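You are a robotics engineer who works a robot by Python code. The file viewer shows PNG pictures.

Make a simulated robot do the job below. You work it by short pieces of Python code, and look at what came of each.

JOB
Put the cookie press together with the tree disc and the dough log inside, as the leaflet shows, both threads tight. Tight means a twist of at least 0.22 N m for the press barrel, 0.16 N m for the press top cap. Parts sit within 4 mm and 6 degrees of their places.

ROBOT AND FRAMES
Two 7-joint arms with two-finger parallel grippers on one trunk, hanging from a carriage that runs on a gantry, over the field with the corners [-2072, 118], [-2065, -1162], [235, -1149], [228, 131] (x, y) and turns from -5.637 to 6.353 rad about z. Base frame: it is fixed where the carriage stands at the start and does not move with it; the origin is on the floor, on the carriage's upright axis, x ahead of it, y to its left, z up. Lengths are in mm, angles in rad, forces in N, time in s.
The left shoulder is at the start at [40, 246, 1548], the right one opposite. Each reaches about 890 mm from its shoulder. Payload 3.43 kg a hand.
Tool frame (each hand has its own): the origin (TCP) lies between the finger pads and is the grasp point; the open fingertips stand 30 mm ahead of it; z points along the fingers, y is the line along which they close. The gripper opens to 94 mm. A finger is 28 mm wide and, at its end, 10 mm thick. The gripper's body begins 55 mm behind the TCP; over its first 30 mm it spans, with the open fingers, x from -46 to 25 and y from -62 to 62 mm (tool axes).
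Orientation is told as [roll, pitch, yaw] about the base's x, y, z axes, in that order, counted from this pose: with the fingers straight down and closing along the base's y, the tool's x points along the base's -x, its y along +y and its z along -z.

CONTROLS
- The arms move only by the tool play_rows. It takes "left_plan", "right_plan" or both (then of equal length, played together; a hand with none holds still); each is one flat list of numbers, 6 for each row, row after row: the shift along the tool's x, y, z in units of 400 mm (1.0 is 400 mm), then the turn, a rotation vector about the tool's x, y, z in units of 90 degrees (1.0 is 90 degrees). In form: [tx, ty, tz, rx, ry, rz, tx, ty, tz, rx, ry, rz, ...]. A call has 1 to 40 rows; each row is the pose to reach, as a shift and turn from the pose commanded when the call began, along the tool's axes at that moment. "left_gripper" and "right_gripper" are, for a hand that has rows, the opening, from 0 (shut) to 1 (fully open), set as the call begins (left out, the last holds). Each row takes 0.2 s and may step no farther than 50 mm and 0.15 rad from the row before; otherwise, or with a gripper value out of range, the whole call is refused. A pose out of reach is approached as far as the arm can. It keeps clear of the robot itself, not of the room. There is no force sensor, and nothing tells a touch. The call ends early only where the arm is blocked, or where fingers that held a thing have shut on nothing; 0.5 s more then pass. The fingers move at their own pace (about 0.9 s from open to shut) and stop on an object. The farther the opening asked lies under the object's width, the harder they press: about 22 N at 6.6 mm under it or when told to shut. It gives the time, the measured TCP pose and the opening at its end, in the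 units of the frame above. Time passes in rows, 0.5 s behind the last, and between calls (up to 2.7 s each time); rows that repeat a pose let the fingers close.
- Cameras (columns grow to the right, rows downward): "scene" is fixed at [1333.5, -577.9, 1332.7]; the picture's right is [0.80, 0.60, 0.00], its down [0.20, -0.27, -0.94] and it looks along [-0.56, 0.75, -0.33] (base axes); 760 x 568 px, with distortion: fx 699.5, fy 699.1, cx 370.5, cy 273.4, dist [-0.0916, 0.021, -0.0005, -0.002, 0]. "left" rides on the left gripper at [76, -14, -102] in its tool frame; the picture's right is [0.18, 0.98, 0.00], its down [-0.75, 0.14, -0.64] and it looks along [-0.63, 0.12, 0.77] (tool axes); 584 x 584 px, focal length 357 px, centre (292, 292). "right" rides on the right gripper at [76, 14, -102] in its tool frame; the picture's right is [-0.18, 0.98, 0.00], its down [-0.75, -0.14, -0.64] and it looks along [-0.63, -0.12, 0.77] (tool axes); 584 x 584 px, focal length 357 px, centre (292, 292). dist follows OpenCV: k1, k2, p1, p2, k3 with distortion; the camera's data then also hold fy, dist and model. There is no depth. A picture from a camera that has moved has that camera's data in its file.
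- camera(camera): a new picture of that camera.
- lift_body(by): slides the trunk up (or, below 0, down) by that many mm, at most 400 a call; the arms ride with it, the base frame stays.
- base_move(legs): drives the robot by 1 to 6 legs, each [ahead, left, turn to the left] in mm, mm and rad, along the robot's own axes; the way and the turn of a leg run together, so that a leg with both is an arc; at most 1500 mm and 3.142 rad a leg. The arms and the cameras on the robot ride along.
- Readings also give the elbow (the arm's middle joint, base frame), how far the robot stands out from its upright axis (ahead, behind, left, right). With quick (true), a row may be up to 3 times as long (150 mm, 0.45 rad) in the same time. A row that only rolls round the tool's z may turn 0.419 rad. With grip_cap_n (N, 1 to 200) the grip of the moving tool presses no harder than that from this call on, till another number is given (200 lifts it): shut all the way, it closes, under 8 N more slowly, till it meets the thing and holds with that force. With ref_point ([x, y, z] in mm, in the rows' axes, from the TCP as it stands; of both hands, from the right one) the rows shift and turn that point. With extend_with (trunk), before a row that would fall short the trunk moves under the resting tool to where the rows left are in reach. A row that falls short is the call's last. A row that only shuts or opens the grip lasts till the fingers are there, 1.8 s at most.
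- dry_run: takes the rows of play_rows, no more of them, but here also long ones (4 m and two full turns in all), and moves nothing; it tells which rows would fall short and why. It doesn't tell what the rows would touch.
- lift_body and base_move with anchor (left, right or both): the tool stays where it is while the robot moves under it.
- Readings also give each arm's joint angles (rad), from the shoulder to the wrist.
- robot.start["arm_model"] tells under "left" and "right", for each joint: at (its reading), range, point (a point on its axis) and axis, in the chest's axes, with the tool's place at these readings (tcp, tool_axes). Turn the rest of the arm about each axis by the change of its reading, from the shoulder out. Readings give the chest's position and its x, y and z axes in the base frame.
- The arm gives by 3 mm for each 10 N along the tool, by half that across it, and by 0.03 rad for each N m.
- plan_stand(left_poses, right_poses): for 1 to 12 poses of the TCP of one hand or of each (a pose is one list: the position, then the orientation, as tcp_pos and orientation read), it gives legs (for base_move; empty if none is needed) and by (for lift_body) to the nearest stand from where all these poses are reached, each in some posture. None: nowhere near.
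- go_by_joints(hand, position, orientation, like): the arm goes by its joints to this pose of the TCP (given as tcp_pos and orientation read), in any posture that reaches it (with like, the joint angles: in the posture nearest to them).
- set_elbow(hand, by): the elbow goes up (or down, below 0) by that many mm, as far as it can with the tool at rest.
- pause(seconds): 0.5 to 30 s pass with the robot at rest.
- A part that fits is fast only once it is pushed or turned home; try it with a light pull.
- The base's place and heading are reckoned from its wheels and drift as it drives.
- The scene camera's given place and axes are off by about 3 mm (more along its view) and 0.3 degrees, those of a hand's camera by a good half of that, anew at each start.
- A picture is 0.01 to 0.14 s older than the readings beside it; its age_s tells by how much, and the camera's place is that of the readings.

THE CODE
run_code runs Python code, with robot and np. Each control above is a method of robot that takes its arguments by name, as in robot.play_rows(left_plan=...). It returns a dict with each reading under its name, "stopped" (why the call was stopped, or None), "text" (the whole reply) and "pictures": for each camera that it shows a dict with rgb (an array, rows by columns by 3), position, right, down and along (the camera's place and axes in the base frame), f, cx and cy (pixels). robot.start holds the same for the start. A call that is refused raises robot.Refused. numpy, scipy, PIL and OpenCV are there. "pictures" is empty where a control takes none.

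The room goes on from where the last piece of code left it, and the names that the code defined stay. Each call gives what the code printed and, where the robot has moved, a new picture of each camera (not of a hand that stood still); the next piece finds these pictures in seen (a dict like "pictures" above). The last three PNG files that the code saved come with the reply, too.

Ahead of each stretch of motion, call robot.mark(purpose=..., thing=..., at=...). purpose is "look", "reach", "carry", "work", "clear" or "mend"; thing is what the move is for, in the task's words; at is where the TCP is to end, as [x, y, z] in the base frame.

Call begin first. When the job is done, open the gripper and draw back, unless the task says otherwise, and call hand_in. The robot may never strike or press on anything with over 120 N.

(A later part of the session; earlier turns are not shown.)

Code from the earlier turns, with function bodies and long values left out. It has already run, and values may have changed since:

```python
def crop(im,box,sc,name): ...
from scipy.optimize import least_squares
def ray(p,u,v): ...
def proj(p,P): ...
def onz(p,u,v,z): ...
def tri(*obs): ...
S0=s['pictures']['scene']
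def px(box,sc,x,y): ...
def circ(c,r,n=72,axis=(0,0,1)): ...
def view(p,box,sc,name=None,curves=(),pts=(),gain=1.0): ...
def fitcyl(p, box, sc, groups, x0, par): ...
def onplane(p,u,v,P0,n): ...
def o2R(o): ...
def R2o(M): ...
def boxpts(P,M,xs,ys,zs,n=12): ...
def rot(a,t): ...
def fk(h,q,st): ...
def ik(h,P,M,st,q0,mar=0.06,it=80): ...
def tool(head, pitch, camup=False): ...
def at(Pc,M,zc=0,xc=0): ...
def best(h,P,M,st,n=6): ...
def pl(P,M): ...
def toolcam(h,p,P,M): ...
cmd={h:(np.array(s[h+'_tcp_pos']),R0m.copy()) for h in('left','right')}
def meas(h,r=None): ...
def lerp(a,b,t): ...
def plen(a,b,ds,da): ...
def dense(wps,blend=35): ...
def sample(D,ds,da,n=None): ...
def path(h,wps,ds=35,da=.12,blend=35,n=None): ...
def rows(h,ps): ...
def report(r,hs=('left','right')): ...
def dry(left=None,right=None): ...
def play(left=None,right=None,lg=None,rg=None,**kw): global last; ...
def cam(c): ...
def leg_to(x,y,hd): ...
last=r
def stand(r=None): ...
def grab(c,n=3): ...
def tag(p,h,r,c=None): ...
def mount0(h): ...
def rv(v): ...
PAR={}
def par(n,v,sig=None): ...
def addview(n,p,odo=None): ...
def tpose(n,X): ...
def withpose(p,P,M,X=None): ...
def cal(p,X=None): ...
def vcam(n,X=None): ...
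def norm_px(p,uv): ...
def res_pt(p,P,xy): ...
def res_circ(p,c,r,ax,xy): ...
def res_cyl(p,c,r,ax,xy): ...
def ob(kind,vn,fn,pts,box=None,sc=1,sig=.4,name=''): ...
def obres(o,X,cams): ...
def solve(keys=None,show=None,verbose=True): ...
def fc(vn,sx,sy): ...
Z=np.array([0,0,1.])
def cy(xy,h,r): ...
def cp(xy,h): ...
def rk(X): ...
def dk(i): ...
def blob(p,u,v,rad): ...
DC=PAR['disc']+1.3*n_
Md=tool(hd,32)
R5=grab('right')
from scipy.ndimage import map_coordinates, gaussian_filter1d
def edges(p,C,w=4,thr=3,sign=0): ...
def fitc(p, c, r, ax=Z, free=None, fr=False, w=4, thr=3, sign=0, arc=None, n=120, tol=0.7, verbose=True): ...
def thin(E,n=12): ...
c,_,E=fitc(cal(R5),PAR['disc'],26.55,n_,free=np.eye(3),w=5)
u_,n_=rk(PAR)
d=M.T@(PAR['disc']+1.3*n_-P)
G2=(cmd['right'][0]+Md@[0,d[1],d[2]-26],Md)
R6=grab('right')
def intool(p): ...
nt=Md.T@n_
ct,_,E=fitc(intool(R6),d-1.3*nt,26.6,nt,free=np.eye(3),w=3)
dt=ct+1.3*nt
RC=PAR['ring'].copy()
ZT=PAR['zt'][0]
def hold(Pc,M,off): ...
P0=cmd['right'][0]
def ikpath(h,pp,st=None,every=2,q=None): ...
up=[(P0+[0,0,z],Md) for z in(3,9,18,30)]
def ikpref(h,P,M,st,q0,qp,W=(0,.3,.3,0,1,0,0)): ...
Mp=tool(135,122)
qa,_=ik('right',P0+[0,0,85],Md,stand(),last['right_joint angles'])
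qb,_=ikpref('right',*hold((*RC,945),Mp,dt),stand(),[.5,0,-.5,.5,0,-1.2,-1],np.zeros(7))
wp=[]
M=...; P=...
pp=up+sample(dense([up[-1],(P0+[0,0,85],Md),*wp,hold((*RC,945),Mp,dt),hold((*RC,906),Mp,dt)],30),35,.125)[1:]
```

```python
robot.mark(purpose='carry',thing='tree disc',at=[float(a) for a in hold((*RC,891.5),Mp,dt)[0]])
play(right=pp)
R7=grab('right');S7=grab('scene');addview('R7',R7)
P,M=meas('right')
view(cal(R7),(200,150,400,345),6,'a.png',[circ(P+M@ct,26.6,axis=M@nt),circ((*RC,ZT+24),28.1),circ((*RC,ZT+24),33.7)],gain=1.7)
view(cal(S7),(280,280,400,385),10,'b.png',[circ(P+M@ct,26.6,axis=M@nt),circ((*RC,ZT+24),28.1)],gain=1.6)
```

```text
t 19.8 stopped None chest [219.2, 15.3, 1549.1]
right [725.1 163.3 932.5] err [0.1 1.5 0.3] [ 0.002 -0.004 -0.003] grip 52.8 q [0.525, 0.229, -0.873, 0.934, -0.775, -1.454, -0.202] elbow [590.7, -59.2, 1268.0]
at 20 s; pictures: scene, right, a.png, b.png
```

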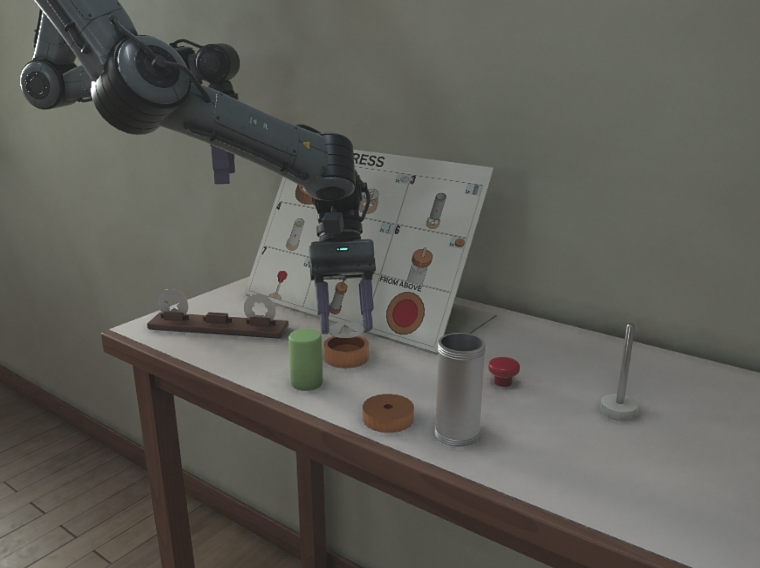

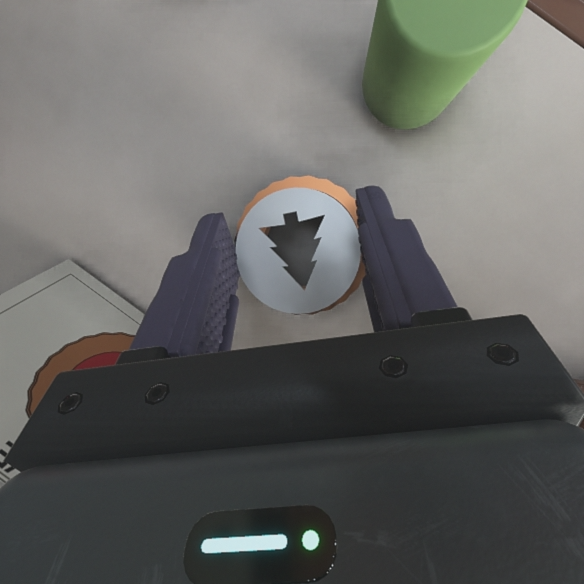

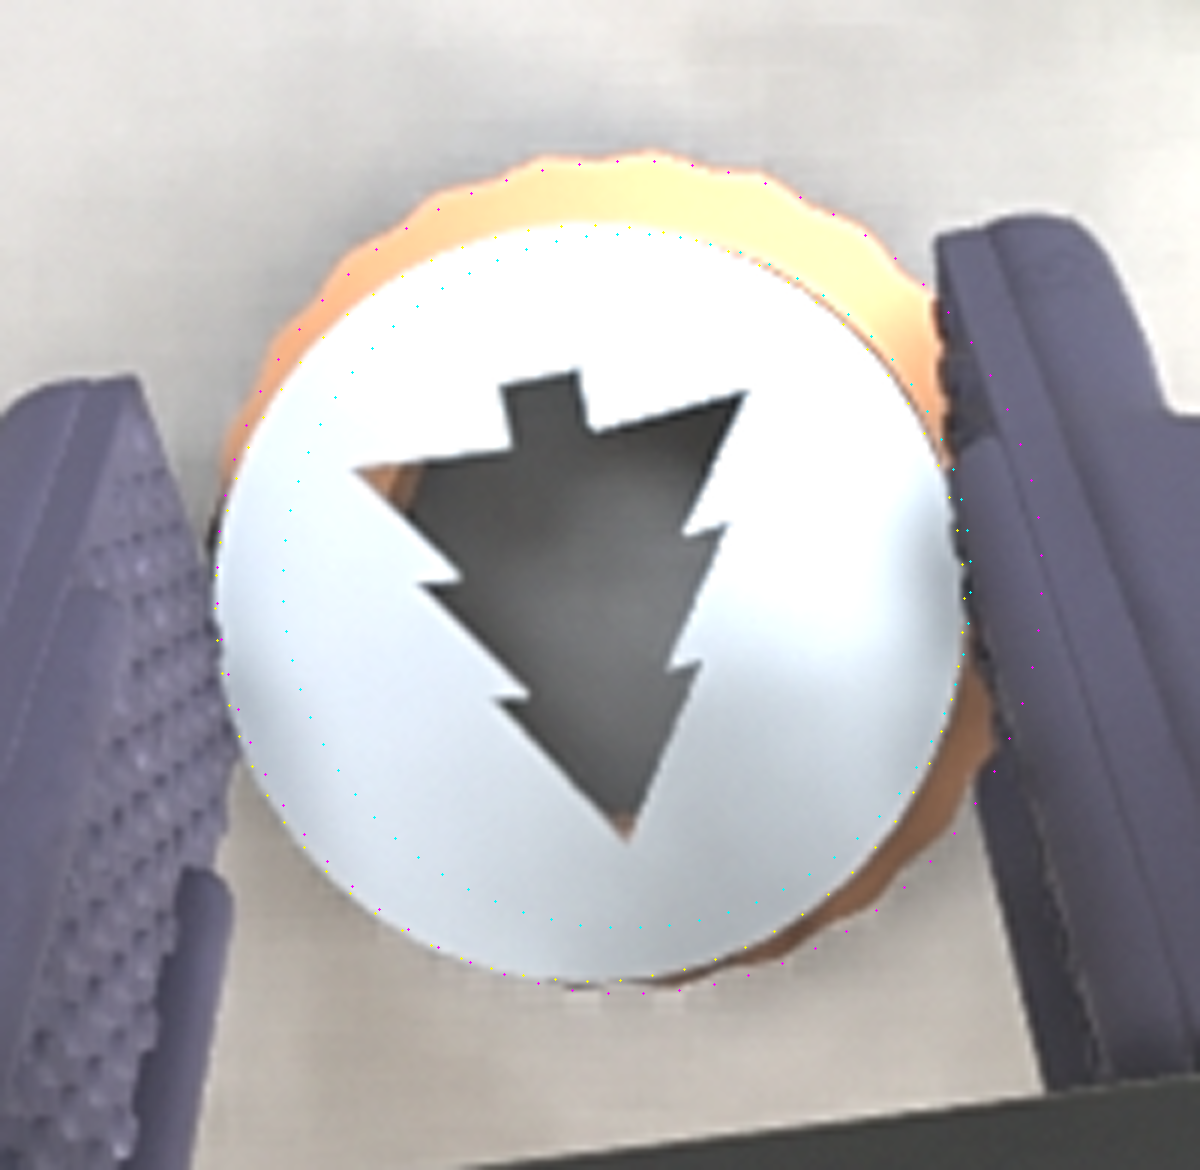

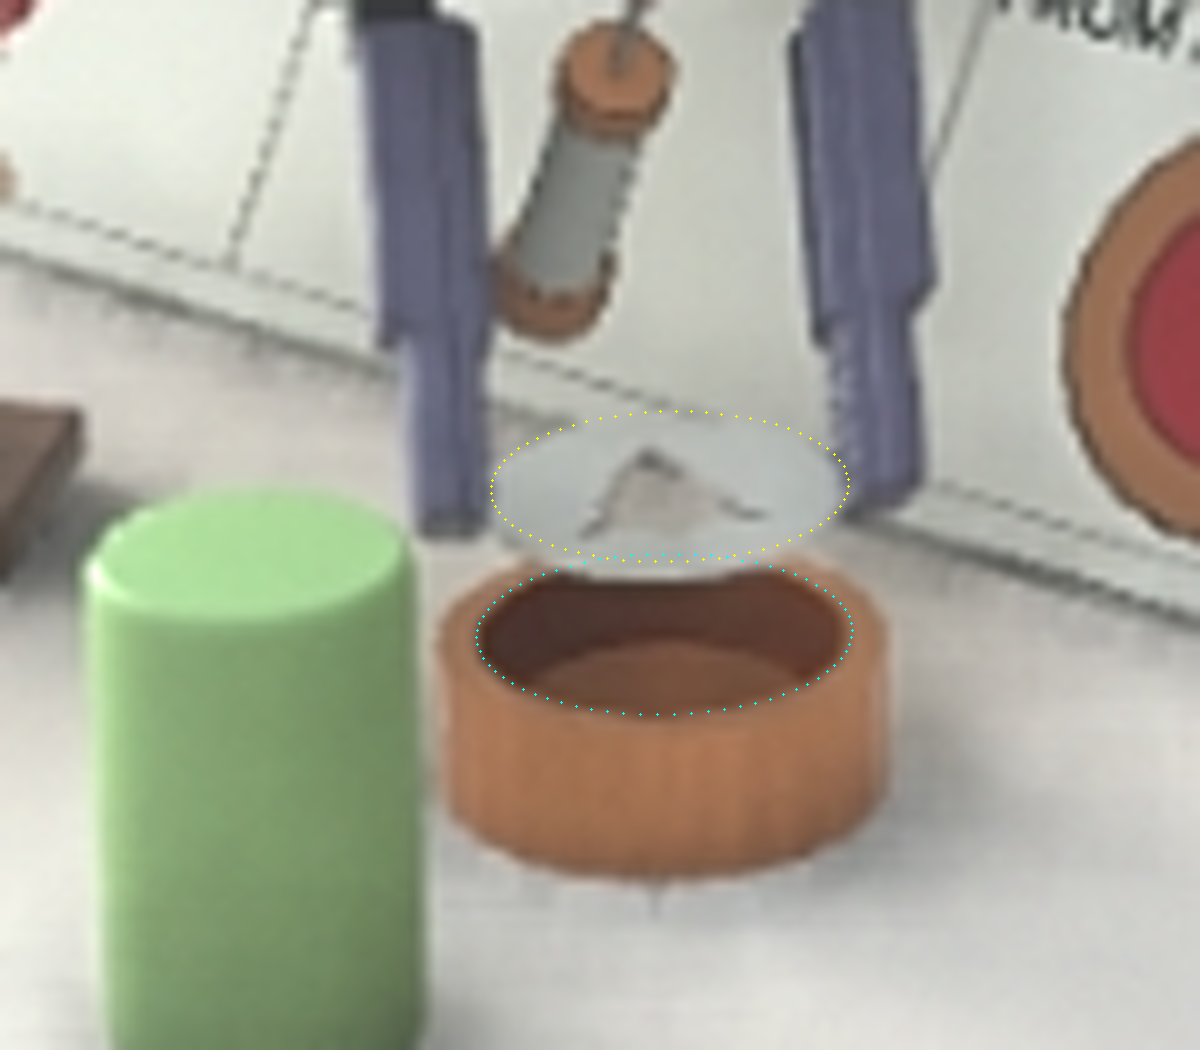

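```python
def ringrel(p):
    pc=cal(p);P,M=p['tcp']
    cd,_,_=fitc(pc,P+M@ct,26.6,M@nt,free=np.eye(3),w=2)
    return cd
cd=ringrel(R7)
b=(200,150)
pts=[(225,455),(247,400),(272,340),(310,300),(345,255),(395,225),(435,190),(490,176),(545,155),(600,158),(655,150),(705,165),(760,172),(810,203),(862,227),(900,268),(992,745),(972,785),(950,828),(910,865),(870,908),(820,930),(780,960),(725,970),(675,988),(585,990)]
ob('c','R7',cy('ring','ring_h','ring_ro'),pts,b,6,.8,name='ringo')
xy=norm_px(R7,[px(b,6,*a) for a in pts])
f=least_squares(lambda x:res_circ(cal(R7),[x[0],x[1],ZT+24],x[2],Z,xy),[*RC,33.7]);print(f.x)
c,r_,E=fitc(cal(R7),(*PAR['dough'],ZT+1),22,arc=(20,170),n=30,fr=True);ob('c','R7',cy('dough',1,'dough_r'),thin(E,6),sig=.7,name='doughb')
dxy=f.x[:2]-cd[:2];print('shift',dxy)
P,M=meas('right');low=(P+M@[-14,0,30])[2];print('lowest corner',low)
tgt=(cmd['right'][0]+np.r_[dxy,ZT+24+1.2-low],Mp)
play(right=path('right',[tgt],ds=8))
R8=grab('right');S8=grab('scene');P,M=meas('right')
view(cal(R8),(200,150,400,345),6,'a.png',[circ(P+M@ct,26.6,axis=M@nt),circ((*RC,ZT+24),28.1),circ((*RC,ZT+24),33.7)],gain=1.3)
view(cal(S8),(280,280,400,385),10,'b.png',[circ(P+M@ct,26.6,axis=M@nt)],gain=1.6)
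```

```text
circle [730.09 158.39 907.89] 26.6 inliers 113 / 119 rms 0.19
[730.83 156.9   33.8 ]
circle [737.45  59.78 860.93] 22.8 inliers 28 / 29 rms 0.23
shift [ 0.75 -1.49]
lowest corner 899.6460576187098
t 20.9 stopped None chest [219.3, 15.2, 1549.1]
right [726.4 161.1 917. ] err [ 0.7  0.7 -0.7] [-0.001 -0.005 -0.001] grip 52.8 q [0.548, 0.216, -0.929, 0.864, -0.723, -1.393, -0.22] elbow [589.5, -49.9, 1269.8]
at 21 s; pictures: scene, right, a.png, b.png
```

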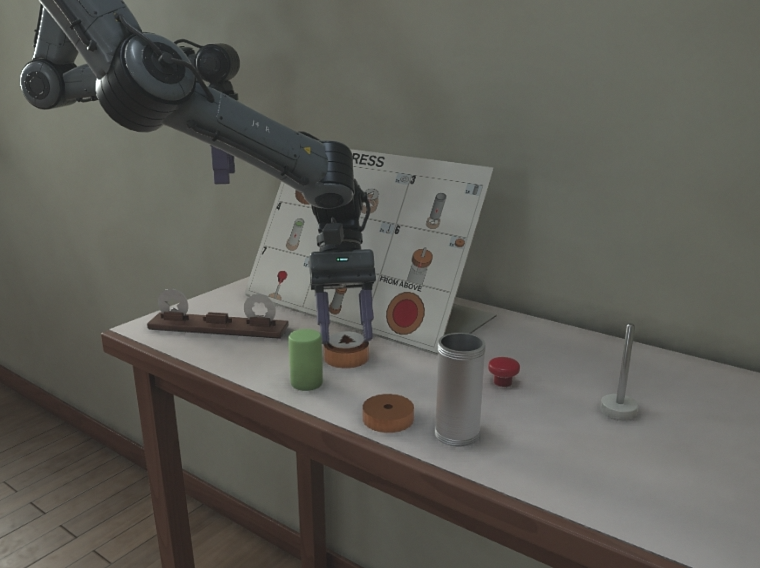

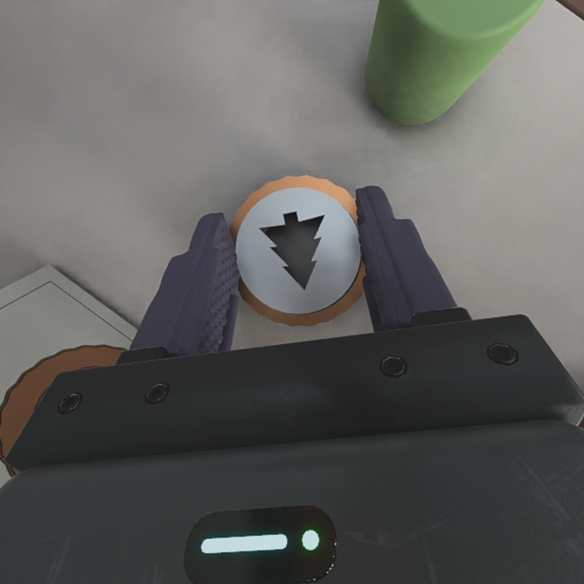

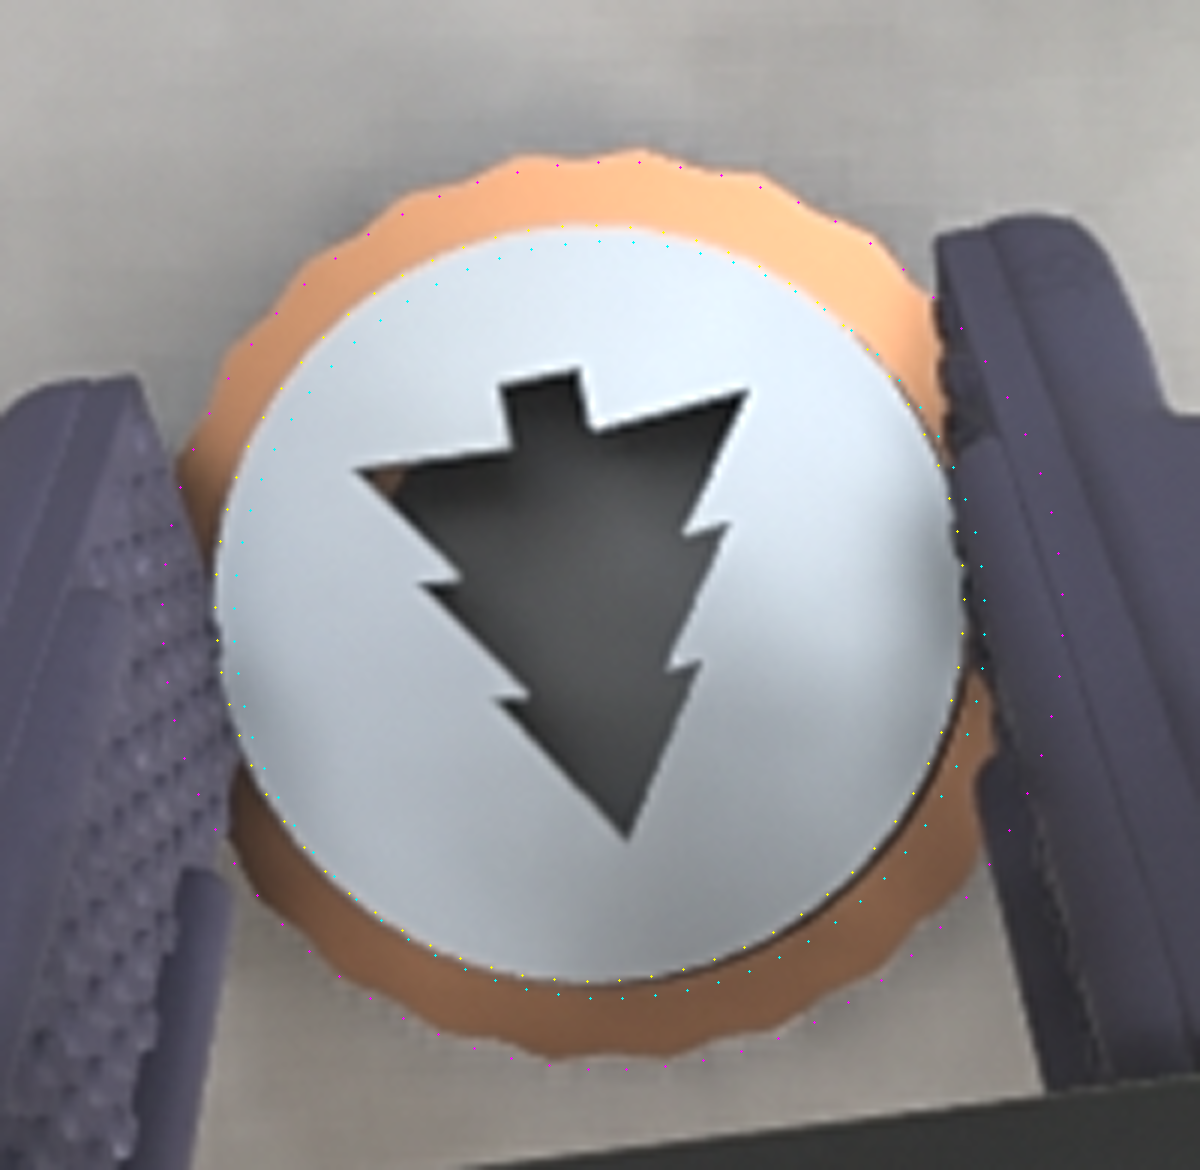

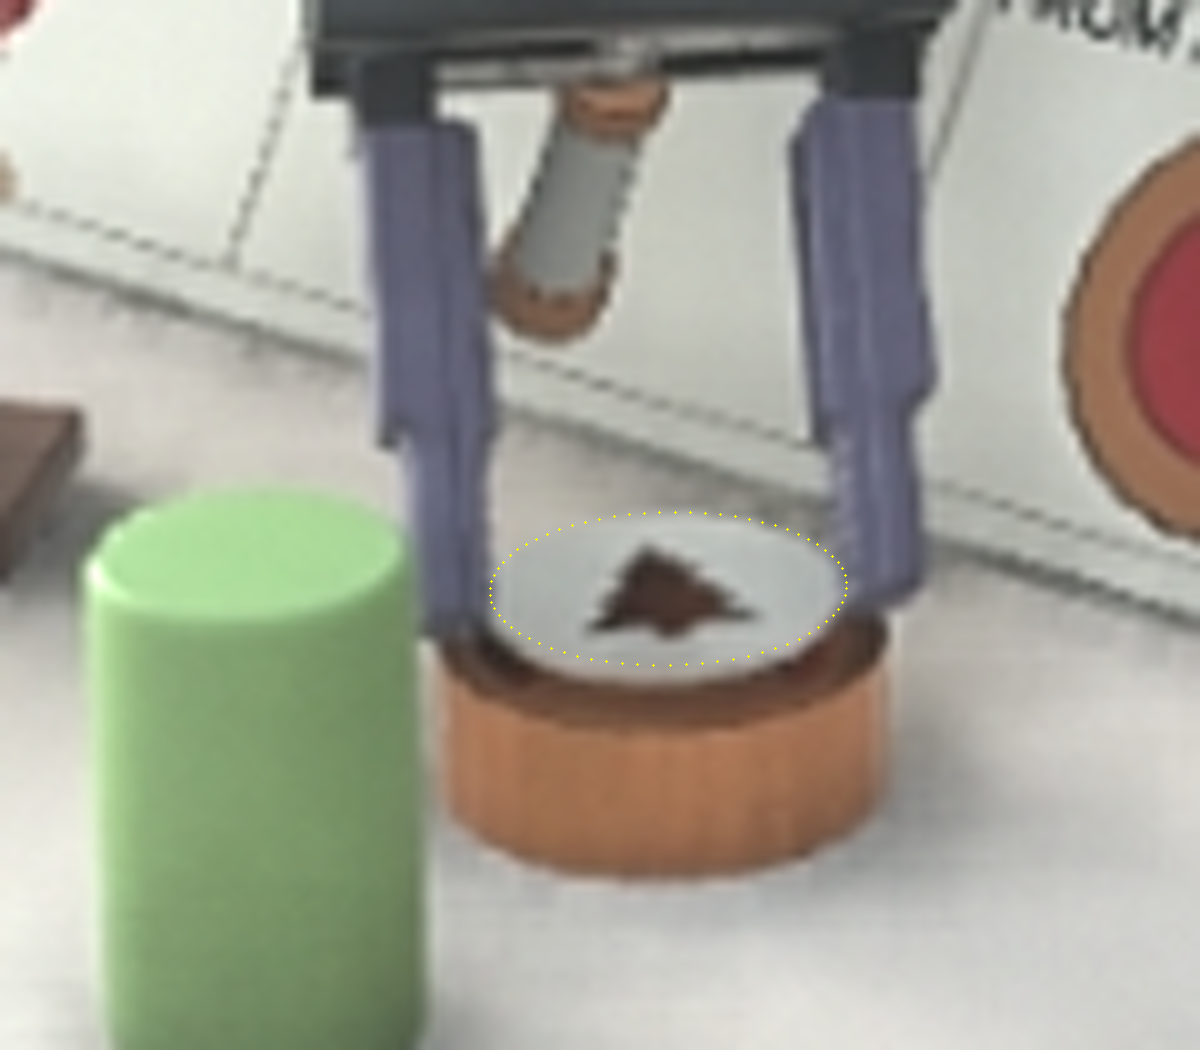

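```python
addview('R8',R8)
cd=ringrel(R8)
pts=[(178,465),(205,415),(228,352),(272,310),(308,262),(360,232),(410,193),(465,180),(520,155),(580,157),(640,148),(700,168),(760,173),(810,207),(868,230),(905,272),(992,830),(965,880),(935,925),(880,962),(830,1002),(775,1030),(720,1043),(668,1057),(610,1053),(550,1058),(495,1040),(438,1030),(385,1000),(335,975),(292,935),(248,895),(230,840)]
ob('c','R8',cy('ring','ring_h','ring_ro'),pts[::2]+pts[1::4],b,6,.8,name='ringo')
xy=norm_px(R8,[px(b,6,*a) for a in pts])
f=least_squares(lambda x:res_circ(cal(R8),[x[0],x[1],ZT+24],x[2],Z,xy),[*RC,33.7]);dxy=f.x[:2]-cd[:2];print(f.x,dxy)
assert np.linalg.norm(dxy)<1.3
tgt=(cmd['right'][0]+np.r_[.8*dxy,0],Mp)
play(right=[tgt]*2,rg=58)
R9=grab('right');S9=grab('scene')
view(cal(R9),(200,150,400,345),6,'a.png',gain=1.5)
view(cal(S9),(280,280,400,385),10,'b.png',gain=1.6)
```

```text
circle [731.42 156.11 892.55] 26.6 inliers 117 / 120 rms 0.16
[730.68 156.55  33.65] [-0.74  0.45]
t 21.8 stopped None chest [219.3, 15.2, 1549.0]
right [725.4 162.6 917.4] err [ 0.2  1.9 -0.3] [ 0.001 -0.004 -0.002] grip 58.6 q [0.548, 0.215, -0.929, 0.862, -0.723, -1.393, -0.22] elbow [590.3, -48.1, 1273.2]
at 22 s; pictures: scene, right, a.png, b.png
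```

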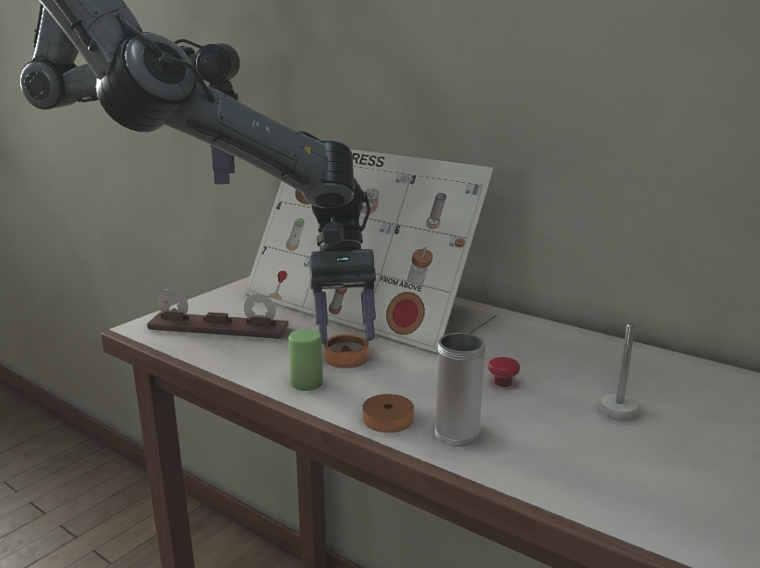

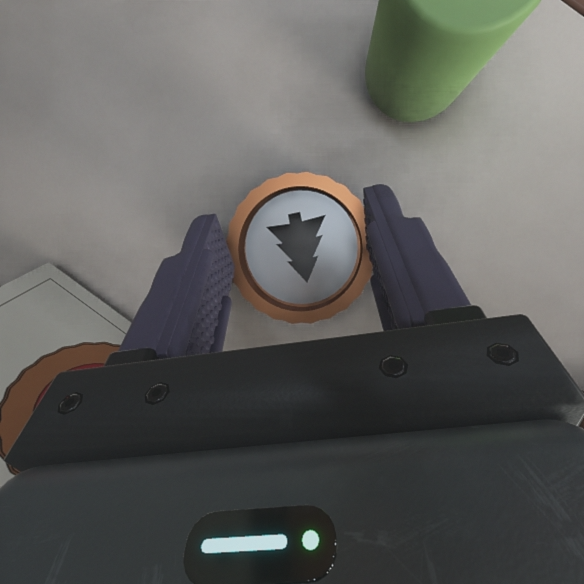

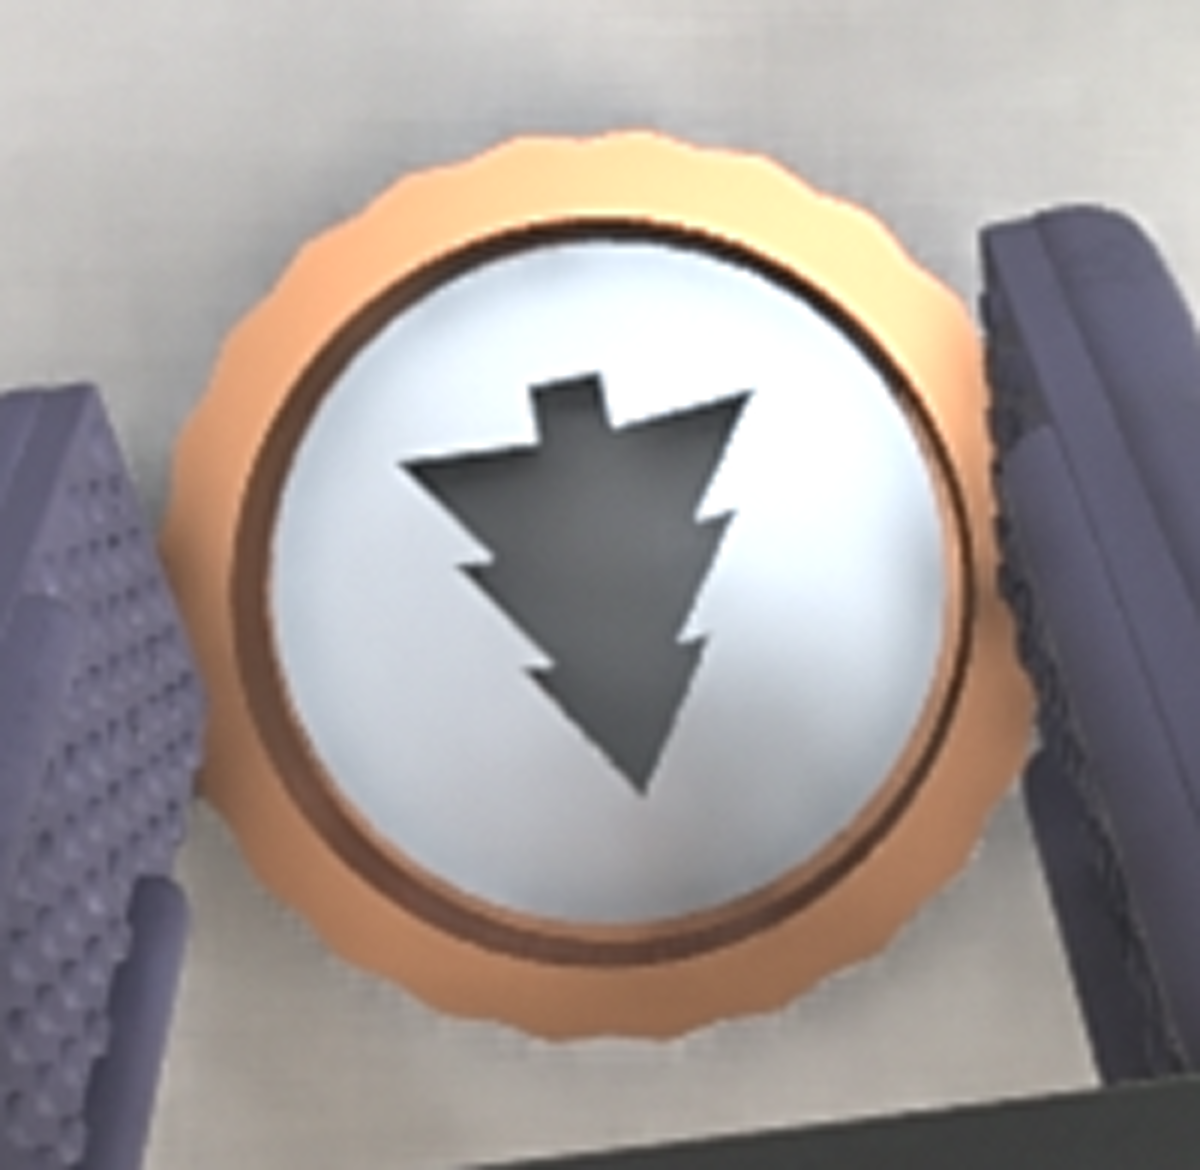

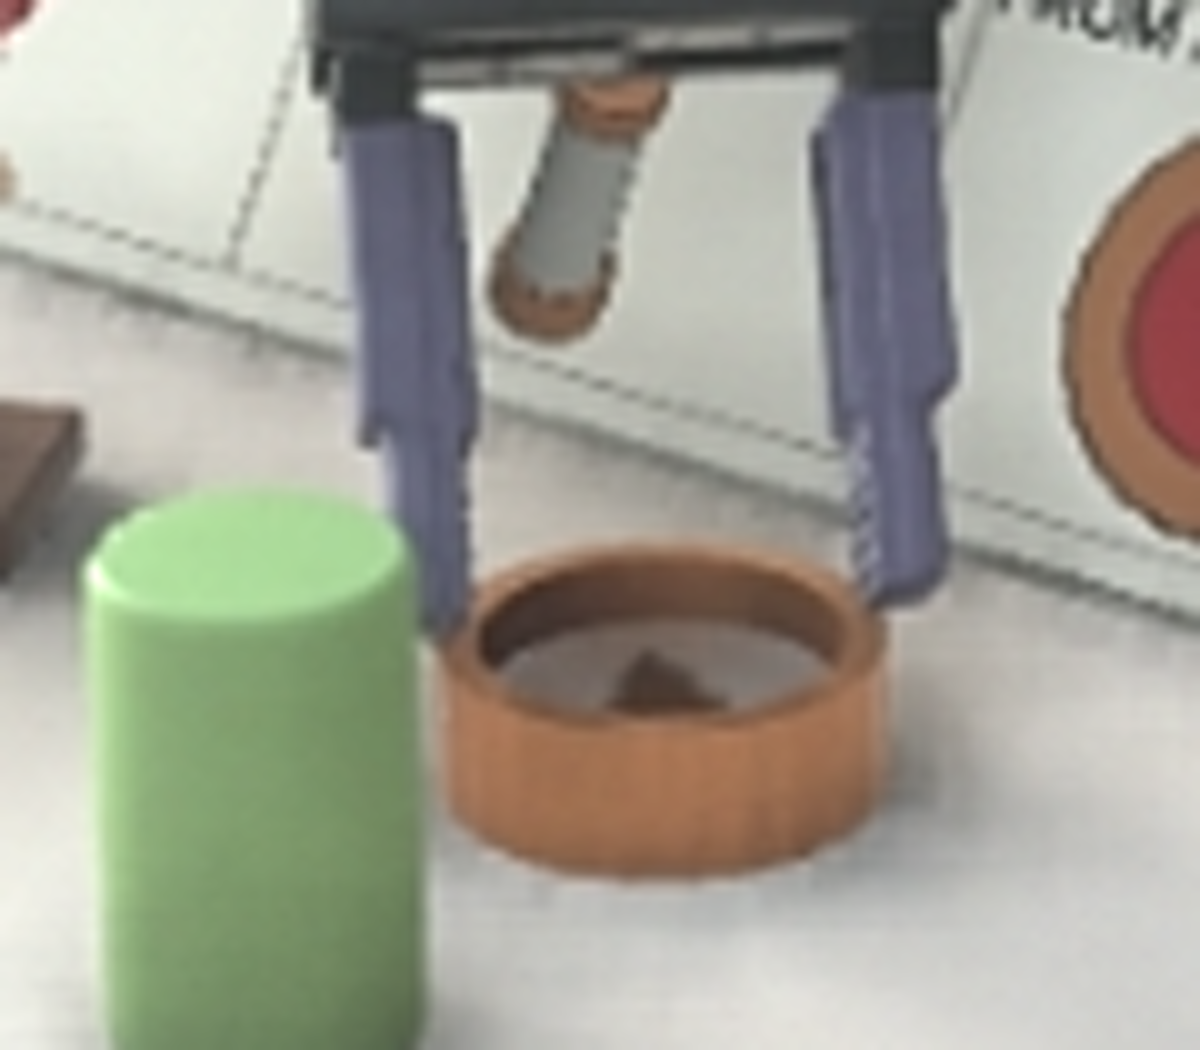

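```python
addview('R9',R9)
c,r_,E=fitc(cal(R9),(730.4,156.9,ZT+24),28.1,w=2.5,sign=(1,0,-1),fr=True);ob('c','R9',cy('ring','ring_h','ring_ri'),thin(E),name='ring')
fitc(cal(R9),(730.4,156.9,ZT+15),26.6,w=5,sign=(0,0,-1),free=np.eye(3))
c,r_,E=fitc(cal(R9),(*PAR['dough'],ZT+1),22.5,arc=(20,170),n=30,fr=True);ob('c','R9',cy('dough',1,'dough_r'),thin(E,6),sig=.7,name='doughb')
solve(show=['ring','ring_h','ring_ri','ring_ro','zt','dough','dough_r','bar','cap','mright','S'])
RC=PAR['ring'].copy();ZT=PAR['zt'][0]
Sc=cal(S0)
LA=onz(Sc,*px((80,260),6,998,208),ZT);LB=onz(Sc,*px((400,300),5,185,268),ZT);ul=(LB-LA)/np.linalg.norm(LB-LA);LT=onplane(Sc,*px((235,130),5,298,62),LA,ul);print(LA,LB,LT)
def boxs(xs,ys,zs,st=8):
    g=[np.linspace(a,b,max(2,int(abs(b-a)/st)+1)) for a,b in(xs,ys,zs)];G=np.array(np.meshgrid(*g)).reshape(3,-1).T
    return G[((G==[xs[0],ys[0],zs[0]])|(G==[xs[1],ys[1],zs[1]])).any(1)]
def cyls(a,b,r,n=24):
    a=np.array(a,float);b=np.array(b,float);L=np.linalg.norm(b-a)
    return np.concatenate([circ(a+t*(b-a),r,n,b-a) for t in np.linspace(0,1,int(L/12)+2)])
def handpts(h,P,M,w):
    c,C=mount0(h);d={}
    d['fing']=np.concatenate([boxs((-14,14),sorted((sg*w/2,sg*(w/2+t))),zs,5) for sg in(-1,1) for t,zs in((10,(3,30)),(15,(-55,3)))])
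    d['body']=np.r_[boxs((-25,25),(-56,56),(-103,-55)),boxs((-46,-25),(-20,20),(-100,-62)),cyls((0,0,-103),(0,0,-150),38)]
    d['cam']=np.r_[boxs((-21,21),(-14,14),(-26,1),6)@C.T+c,cyls((85,c[1],-135),(35,c[1],-145),3,6)]
    return {k:v@M.T+P for k,v in d.items()}
def armpts(h,q,st,w):
    P,M,Ps,As=fk(h,q,st);d=handpts(h,P,M,w)
    d['j6']=cyls(Ps[5]-50*As[5],Ps[5]+50*As[5],42);d['j5']=cyls(Ps[4]-56*As[4],Ps[4]+56*As[4],42)
    d['fore']=cyls(Ps[3],Ps[4],50);d['elb']=cyls(Ps[3]-55*As[3],Ps[3]+55*As[3],56);return d
def dbox(Q,c,Ax,hs):
    e=abs((Q-c)@np.array(Ax).T)-hs;return np.linalg.norm(np.maximum(e,0),axis=1)+np.minimum(e.max(1),0)
def dcyl(Q,c,ax,r,hh):
    z=(Q-c)@ax;e=np.c_[np.linalg.norm(Q-c-np.outer(z,ax),axis=1)-r,abs(z)-hh];return np.linalg.norm(np.maximum(e,0),axis=1)+np.minimum(e.max(1),0)
u_,n_=rk(PAR);sl=(LT-LA)/np.linalg.norm(LT-LA)
def post(xy,r,z0,z1): return lambda Q:dcyl(Q,np.r_[xy,ZT+(z0+z1)/2],Z,r,(z1-z0)/2)
OB=dict(table=lambda Q:dbox(Q,[1000,232,ZT-50],np.eye(3),[652,250,50]),wall=lambda Q:478-Q[:,1],
 leaf=lambda Q:dbox(Q,(LB+LT)/2,[ul,sl,np.cross(ul,sl)],[210,np.linalg.norm(LT-LA)/2,3]),
 rack=lambda Q:dbox(Q,np.r_[DC[:2],ZT+6],[u_,np.cross(Z,u_),Z],[115,25,6]),
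 flower=lambda Q:dcyl(Q,DC+74.6*u_,n_,27,3),star=lambda Q:dcyl(Q,DC-74.6*u_,n_,27,3),dough=post(PAR['dough'],23,0,74))
def clear(d,obs=None,k=4,skip=()):
    o=[(round(float(f(Q).min()),1),a,b) for a,Q in d.items() for b,f in (obs or OB).items() if (a,b) not in skip];return sorted(o)[:k]
OBh=dict(OB,rfing=post(RC,54,110,200),rbody=post(RC,62,200,250))
st=list(stand());st[3]=1460
for hd_ in(-10,-15,-20):
  for ti in(23,27,31):
    G=at((*RC,ZT+19),tool(hd_,ti,True),20)
    for q7 in(-2.6,2.6):
        q,e=ikpref('left',*G,st,[.6,0,0,.8,0,0,q7],np.array([0,.1,0,0,0,0,0.]),W=(0,2,.2,0,.5,0,0))
        if e<3e-3: print(hd_,ti,q,fk('left',q,st)[2][3],clear(armpts('left',q,st,80),OBh,5,[('fing','table')]))
```

```text
circle [730.43 157.11 883.93] 27.82 inliers 118 / 120 rms 0.21
circle [731.   156.62 875.69] 26.6 inliers 113 / 114 rms 0.11
circle [737.22  59.95 860.93] 22.74 inliers 26 / 27 rms 0.22
S [ 0.6397 -3.5788  0.6428 -0.001   0.0006  0.0047] +- [2.07 2.16 1.82]
mright [ 0.0217 -0.5873 -0.7041  0.0009 -0.0006 -0.0005] +- [0.36 0.29 0.39]
zt [860.] +- [0.58]
ring [730.45 156.89] +- [0.27 0.3 ]
ring_h [23.85] +- [0.34]
ring_ri [28.02] +- [0.1]
ring_ro [33.83] +- [0.12]
dough [737.07  60.25] +- [0.32 0.41]
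dough_r [22.32] +- [0.15]
cap [883.34  51.77] +- [0.64 0.63]
bar [971.81  74.28] +- [0.88 0.9 ]
rms> [('S', 'f', 1.05)]
[416.29 248.1  860.  ] [833.06 249.98 860.  ] [ 415.63  394.91 1124.82]
-10 23 [ 0.33 -0.21 -1.    0.72  0.02  0.08 -2.94] [ 238.82  236.81 1157.33] [(0.1, 'body', 'flower'), (0.4, 'j6', 'flower'), (8.7, 'body', 'table'), (12.0, 'body', 'rack'), (14.3, 'cam', 'rfing')]
-10 23 [ 0.24 -0.3  -0.61  0.71 -0.18  0.06  2.94] [ 236.2   204.21 1156.45] [(0.1, 'body', 'flower'), (4.1, 'j6', 'flower'), (8.7, 'body', 'table'), (12.0, 'body', 'rack'), (14.3, 'cam', 'rfing')]
-10 27 [ 0.33 -0.19 -1.    0.78 -0.   -0.03 -2.94] [ 236.72  239.68 1156.4 ] [(1.9, 'j6', 'flower'), (5.3, 'cam', 'rfing'), (6.0, 'body', 'flower'), (15.2, 'body', 'table'), (19.3, 'body', 'rack')]
-10 27 [ 0.22 -0.3  -0.62  0.77 -0.16 -0.06  2.94] [ 233.1   201.18 1155.14] [(5.3, 'cam', 'rfing'), (6.0, 'body', 'flower'), (13.4, 'j6', 'flower'), (15.2, 'body', 'table'), (19.3, 'body', 'rack')]
-10 31 [ 0.34 -0.19 -0.99  0.82 -0.02 -0.14 -2.94] [ 237.19  241.32 1156.72] [(-3.9, 'cam', 'rfing'), (12.8, 'j6', 'flower'), (15.3, 'body', 'flower'), (20.8, 'cam', 'rbody'), (21.7, 'fing', 'dough')]
-10 31 [ 0.22 -0.31 -0.62  0.81 -0.14 -0.16  2.94] [ 232.83  198.68 1155.2 ] [(-3.9, 'cam', 'rfing'), (15.3, 'body', 'flower'), (20.8, 'cam', 'rbody'), (21.7, 'fing', 'dough'), (21.8, 'body', 'table')]
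-15 23 [ 0.38 -0.19 -1.01  0.7  -0.08  0.12 -2.94] [ 244.77  249.83 1161.26] [(0.4, 'j6', 'flower'), (6.8, 'body', 'flower'), (8.7, 'body', 'table'), (14.3, 'cam', 'rfing'), (14.9, 'body', 'rack')]
-15 23 [ 0.29 -0.28 -0.62  0.67 -0.28  0.06  2.94] [ 243.47  219.36 1159.56] [(6.7, 'body', 'flower'), (7.0, 'j6', 'flower'), (8.7, 'body', 'table'), (14.3, 'cam', 'rfing'), (14.9, 'body', 'rack')]
-15 27 [ 0.38 -0.18 -1.    0.76 -0.1   0.   -2.94] [ 242.43  252.5  1160.25] [(5.3, 'cam', 'rfing'), (6.8, 'j6', 'flower'), (14.4, 'body', 'flower'), (15.2, 'body', 'table'), (21.7, 'fing', 'dough')]
-15 27 [ 0.27 -0.28 -0.61  0.74 -0.26 -0.06  2.94] [ 239.55  215.91 1157.59] [(5.3, 'cam', 'rfing'), (14.4, 'body', 'flower'), (15.2, 'body', 'table'), (17.1, 'j6', 'flower'), (21.7, 'fing', 'dough')]
-15 31 [ 0.38 -0.18 -0.99  0.8  -0.12 -0.11 -2.94] [ 242.72  253.8  1160.53] [(-3.9, 'cam', 'rfing'), (15.2, 'j6', 'flower'), (20.8, 'cam', 'rbody'), (21.5, 'fing', 'dough'), (21.6, 'body', 'flower')]
-15 31 [ 0.26 -0.29 -0.61  0.78 -0.25 -0.17  2.94] [ 238.66  212.86 1157.23] [(-3.9, 'cam', 'rfing'), (20.8, 'cam', 'rbody'), (21.5, 'fing', 'dough'), (21.6, 'body', 'flower'), (21.8, 'body', 'table')]
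-20 23 [ 0.43 -0.18 -1.03  0.65 -0.17  0.16 -2.94] [ 254.68  261.11 1168.  ] [(1.1, 'j5', 'leaf'), (3.7, 'j6', 'leaf'), (8.7, 'body', 'table'), (12.9, 'j6', 'flower'), (14.3, 'cam', 'rfing')]
-20 23 [ 0.35 -0.27 -0.63  0.61 -0.37  0.09  2.94] [ 255.39  234.68 1166.32] [(3.4, 'j5', 'leaf'), (5.8, 'j6', 'leaf'), (8.7, 'body', 'table'), (14.3, 'cam', 'rfing'), (14.5, 'j6', 'flower')]
-20 27 [ 0.42 -0.17 -1.01  0.72 -0.2   0.05 -2.94] [ 251.72  263.93 1166.65] [(5.3, 'cam', 'rfing'), (5.9, 'j5', 'leaf'), (12.0, 'j6', 'leaf'), (15.2, 'body', 'table'), (17.8, 'j6', 'flower')]
-20 27 [ 0.33 -0.27 -0.62  0.68 -0.36 -0.04  2.94] [ 249.96  230.94 1163.12] [(5.3, 'cam', 'rfing'), (11.1, 'j5', 'leaf'), (14.2, 'j6', 'leaf'), (15.2, 'body', 'table'), (20.9, 'body', 'leaf')]
-20 31 [ 0.43 -0.17 -1.    0.76 -0.22 -0.06 -2.94] [ 251.56  265.15 1166.73] [(-3.9, 'cam', 'rfing'), (11.3, 'j5', 'leaf'), (20.3, 'j6', 'leaf'), (20.8, 'cam', 'rbody'), (21.8, 'body', 'table')]
-20 31 [ 0.31 -0.27 -0.61  0.73 -0.35 -0.16  2.94] [ 248.02  227.41 1161.98] [(-3.9, 'cam', 'rfing'), (19.2, 'j5', 'leaf'), (20.8, 'cam', 'rbody'), (21.8, 'body', 'table'), (22.1, 'fing', 'dough')]
at 22 s; pictures: none, as the robot has not moved
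```

```python
OBh=dict(OB,rfing=post(RC,48,110,200),rbody=post(RC,62,200,250))
for zt_ in(1420,1460):
  st[3]=zt_
  for hd_ in(-16,12,18,24,28):
    for ti in(24,28):
      G=at((*RC,ZT+18),tool(hd_,ti,True),23)
      for q7 in(-2.6,2.6):
        q,e=ikpref('left',*G,st,[.6,0,-.8,.8,0,0,q7],np.array([0,.1,0,0,0,0,0.]),W=(0,2,.1,0,.2,0,0))
        if e<3e-3: print(zt_,hd_,ti,q,fk('left',q,st)[2][3],clear(armpts('left',q,st,78),OBh,4,[('fing','table')]))
```

```text
1420 -16 24 [ 0.35 -0.08 -1.04  0.98 -0.1  -0.07 -2.89] [ 217.86  272.59 1110.95] [(5.6, 'j5', 'leaf'), (6.0, 'j6', 'flower'), (9.9, 'body', 'flower'), (10.5, 'body', 'table')]
1420 -16 24 [ 0.19 -0.24 -0.59  0.96 -0.32 -0.14  2.94] [ 212.64  211.31 1105.35] [(9.9, 'body', 'flower'), (10.5, 'body', 'table'), (10.8, 'j6', 'flower'), (15.8, 'j5', 'leaf')]
1420 -16 28 [ 0.37 -0.08 -1.05  1.01 -0.12 -0.17 -2.87] [ 220.46  276.61 1112.74] [(10.4, 'j5', 'leaf'), (11.8, 'cam', 'rfing'), (12.3, 'j6', 'flower'), (16.8, 'body', 'flower')]
1420 -16 28 [ 0.18 -0.25 -0.59  1.   -0.3  -0.25  2.94] [ 213.35  208.08 1105.8 ] [(11.7, 'cam', 'rfing'), (16.8, 'body', 'flower'), (17.3, 'body', 'table'), (20.9, 'j6', 'flower')]
1420 12 24 [ 0.24 -0.27 -1.15  0.86  0.53 -0.18 -2.83] [ 228.99  196.98 1113.51] [(1.6, 'body', 'flower'), (2.6, 'j5', 'star'), (5.7, 'j6', 'flower'), (10.5, 'body', 'table')]
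1420 12 28 [ 0.31 -0.23 -1.26  0.9   0.53 -0.33 -2.72] [ 235.19  216.2  1115.38] [(7.3, 'body', 'flower'), (11.7, 'cam', 'rfing'), (12.8, 'j5', 'star'), (16.6, 'j6', 'flower')]
1420 18 24 [ 0.26 -0.34 -1.22  0.75  0.66 -0.2  -2.75] [ 246.    181.   1124.08] [(9.0, 'j5', 'star'), (10.6, 'body', 'table'), (12.0, 'body', 'flower'), (12.2, 'j6', 'flower')]
1420 18 28 [ 0.32 -0.3  -1.32  0.8   0.65 -0.37 -2.66] [ 249.9   199.28 1124.11] [(9.4, 'j5', 'star'), (11.7, 'cam', 'rfing'), (17.0, 'fing', 'dough'), (17.3, 'body', 'table')]
1420 24 28 [ 0.48 -0.34 -1.7   0.69  0.71 -0.65 -2.22] [ 283.52  212.82 1144.74] [(11.7, 'cam', 'rfing'), (14.1, 'fing', 'dough'), (16.5, 'body', 'flower'), (17.4, 'body', 'table')]
1460 -16 24 [ 0.39 -0.16 -1.05  0.73 -0.08  0.09 -2.91] [ 242.33  257.41 1160.69] [(5.6, 'j6', 'flower'), (9.9, 'body', 'flower'), (10.5, 'body', 'table'), (14.6, 'j5', 'leaf')]
1460 -16 24 [ 0.28 -0.27 -0.62  0.7  -0.3   0.03  2.94] [ 239.92  221.39 1157.67] [(9.9, 'body', 'flower'), (10.5, 'body', 'table'), (10.8, 'j6', 'flower'), (16.6, 'body', 'rack')]
1460 -16 28 [ 0.4  -0.15 -1.06  0.78 -0.1  -0.02 -2.88] [ 241.65  262.4  1160.93] [(11.7, 'cam', 'rfing'), (12.4, 'j6', 'flower'), (16.8, 'body', 'flower'), (17.3, 'body', 'table')]
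1460 -16 28 [ 0.26 -0.27 -0.61  0.76 -0.28 -0.09  2.94] [ 236.87  217.89 1156.18] [(11.7, 'cam', 'rfing'), (16.8, 'body', 'flower'), (17.3, 'body', 'table'), (20.9, 'j6', 'flower')]
1460 12 24 [ 0.5  -0.34 -1.86  0.5   0.61 -0.38 -2.02] [ 283.68  214.26 1184.8 ] [(1.4, 'body', 'flower'), (3.5, 'j6', 'flower'), (10.7, 'body', 'table'), (11.3, 'body', 'rack')]
1460 12 28 [ 0.3  -0.34 -1.19  0.64  0.5  -0.15 -2.71] [ 255.09  189.65 1168.07] [(7.2, 'body', 'flower'), (11.8, 'cam', 'rfing'), (16.8, 'j6', 'flower'), (17.4, 'body', 'table')]
at 22 s; pictures: none, as the robot has not moved
```

```python
DZ=94.
Mh=tool(-16,28.5,True);GH=at((*RC,ZT+19.5),Mh,22.5)
preH=(GH[0]-Mh[:,2]*55+[0,0,22],Mh)
BC=PAR['bar'].copy();Mb=tool(170,90)
preB=(np.r_[BC,ZT+124+30+22],Mb)
st=list(stand());st[3]-=DZ
qh,e=ikpref('left',*preH,st,[.3,0,-.6,1,0,0,2.6],np.array([0,.1,0,0,0,0,0.]),W=(0,2,.1,0,.2,0,0));print(qh,e)
q0=np.array(last['left_joint angles'])
wl=[fk('left',q0+t*(qh-q0),stand())[:2] for t in(.25,.5,.75)]+[(preH[0]+[0,0,DZ],Mh)]
wr=[(cmd['right'][0]+[0,0,90],Mp),(np.r_[880,110,1100],tool(155,98)),(preB[0]+[0,0,DZ],Mb)]
n=max(len(path('left',wl,da=.14)),len(path('right',wr)))
pL=path('left',wl,da=.14,n=n);pR=path('right',wr);pR+=[pR[-1]]*(n-len(pR))
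from scipy.spatial import cKDTree
def sim(left=None,right=None,st=None,obs=None,every=2,skip=(('fing','table'),),q0=None,w=None):
    st=st or stand();q=q0 or {h:np.array(last[h+'_joint angles']) for h in cmd};q=dict(q);n=len(left or right)
    for i in range(n):
        A={};out=[]
        for h,p in(('left',left),('right',right)):
            if p is not None: q[h],e=ik(h,*p[i],st,q[h])
            if i%every==0 or i==n-1:
                A[h]=armpts(h,q[h],st,(w or {}).get(h,last[h+'_grip_width']))
                if p is not None: out+=[h[0],np.round(p[i][0]),q[h],round(e,3),clear(A[h],obs,1,skip)]
        if A: print(i,*out,'gap',round(cKDTree(np.concatenate(list(A['left'].values()))).query(np.concatenate(list(A['right'].values())))[0].min()))
    return q
OB['barrel']=post(BC,27.5,0,124)
qq=sim(pL,pR);dry(pL,pR)
```

```text
[ 0.04 -0.16 -0.55  1.26 -0.36 -0.37  2.94] 1.216538150105444e-05
0 l [ 296.  328. 1078.] [-0.46  0.14 -0.27  2.23  0.08 -1.74  0.26] 0.0 [(81.8, 'fing', 'leaf')] r [725. 161. 929.] [ 0.53  0.23 -0.88  0.92 -0.77 -1.44 -0.21] 0.0 [(33.7, 'fing', 'dough')] gap 246
2 l [ 336.  327. 1060.] [-0.41  0.1  -0.31  2.14  0.15 -1.61  0.42] 0.0 [(36.9, 'fing', 'leaf')] r [726. 160. 986.] [ 0.43  0.23 -0.62  1.14 -0.96 -1.66 -0.19] 0.0 [(47.0, 'fing', 'dough')] gap 214
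4 l [ 385.  324. 1039.] [-0.36  0.04 -0.36  2.02  0.25 -1.44  0.6 ] 0.0 [(10.2, 'fing', 'leaf')] r [ 768.  147. 1033.] [ 0.38  0.22 -0.3   1.28 -1.16 -1.71 -0.37] 0.0 [(74.5, 'fing', 'dough')] gap 248
6 l [ 434.  313. 1026.] [-0.35 -0.15 -0.3   1.91  0.28 -1.29  0.67] 0.0 [(7.3, 'fing', 'leaf')] r [ 824.  128. 1067.] [ 0.42  0.2   0.02  1.26 -1.33 -1.68 -0.61] 0.0 [(112.1, 'fing', 'dough')] gap 286
8 l [ 482.  299. 1016.] [-0.34 -0.34 -0.2   1.8   0.2  -1.12  0.8 ] 0.0 [(-2.3, 'fing', 'leaf')] r [ 881.  109. 1099.] [ 0.55  0.18  0.31  1.12 -1.4  -1.7  -0.95] 0.0 [(102.4, 'fing', 'barrel')] gap 253
10 l [ 526.  278. 1012.] [-0.29 -0.34 -0.19  1.69 -0.05 -1.01  1.28] 0.0 [(15.7, 'fing', 'leaf')] r [ 942.   86. 1120.] [ 0.73  0.33  0.3   0.82 -1.36 -1.57 -1.23] 0.001 [(106.9, 'fing', 'barrel')] gap 286
12 l [ 568.  255. 1012.] [-0.23 -0.34 -0.19  1.58 -0.21 -0.88  1.67] 0.0 [(27.4, 'fing', 'leaf')] r [ 972.   74. 1130.] [ 0.85  0.41  0.22  0.62 -1.24 -1.47 -1.45] 0.0 [(116.0, 'fing', 'barrel')] gap 298
14 l [ 605.  230. 1016.] [-0.18 -0.34 -0.21  1.47 -0.31 -0.75  2.02] 0.0 [(42.9, 'fing', 'leaf')] r [ 972.   74. 1130.] [ 0.85  0.41  0.22  0.62 -1.24 -1.47 -1.45] 0.0 [(116.0, 'fing', 'barrel')] gap 277
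16 l [ 635.  203. 1024.] [-0.12 -0.34 -0.23  1.37 -0.42 -0.63  2.35] 0.0 [(64.2, 'fing', 'leaf')] r [ 972.   74. 1130.] [ 0.85  0.41  0.22  0.62 -1.24 -1.47 -1.45] 0.0 [(116.0, 'fing', 'barrel')] gap 265
18 l [ 660.  180. 1031.] [-0.07 -0.34 -0.27  1.27 -0.46 -0.49  2.6 ] 0.0 [(81.6, 'fing', 'leaf')] r [ 972.   74. 1130.] [ 0.85  0.41  0.22  0.62 -1.24 -1.47 -1.45] 0.0 [(116.0, 'fing', 'barrel')] gap 261
19 l [ 665.  176. 1032.] [-0.06 -0.34 -0.28  1.25 -0.46 -0.46  2.65] 0.001 [(85.2, 'body', 'leaf')] r [ 972.   74. 1130.] [ 0.85  0.41  0.22  0.62 -1.24 -1.47 -1.45] 0.0 [(116.0, 'fing', 'barrel')] gap 260
20 rows: left hand would fall short: row 12 (row 12: the arm would meet the robot's body; short by 24.0 mm and 0.14 rad; the last pose is in reach with the trunk moved by -250.0 mm; with extend_with the robot looks for a place from which the rows are in reach)
at 22 s; pictures: scene
```

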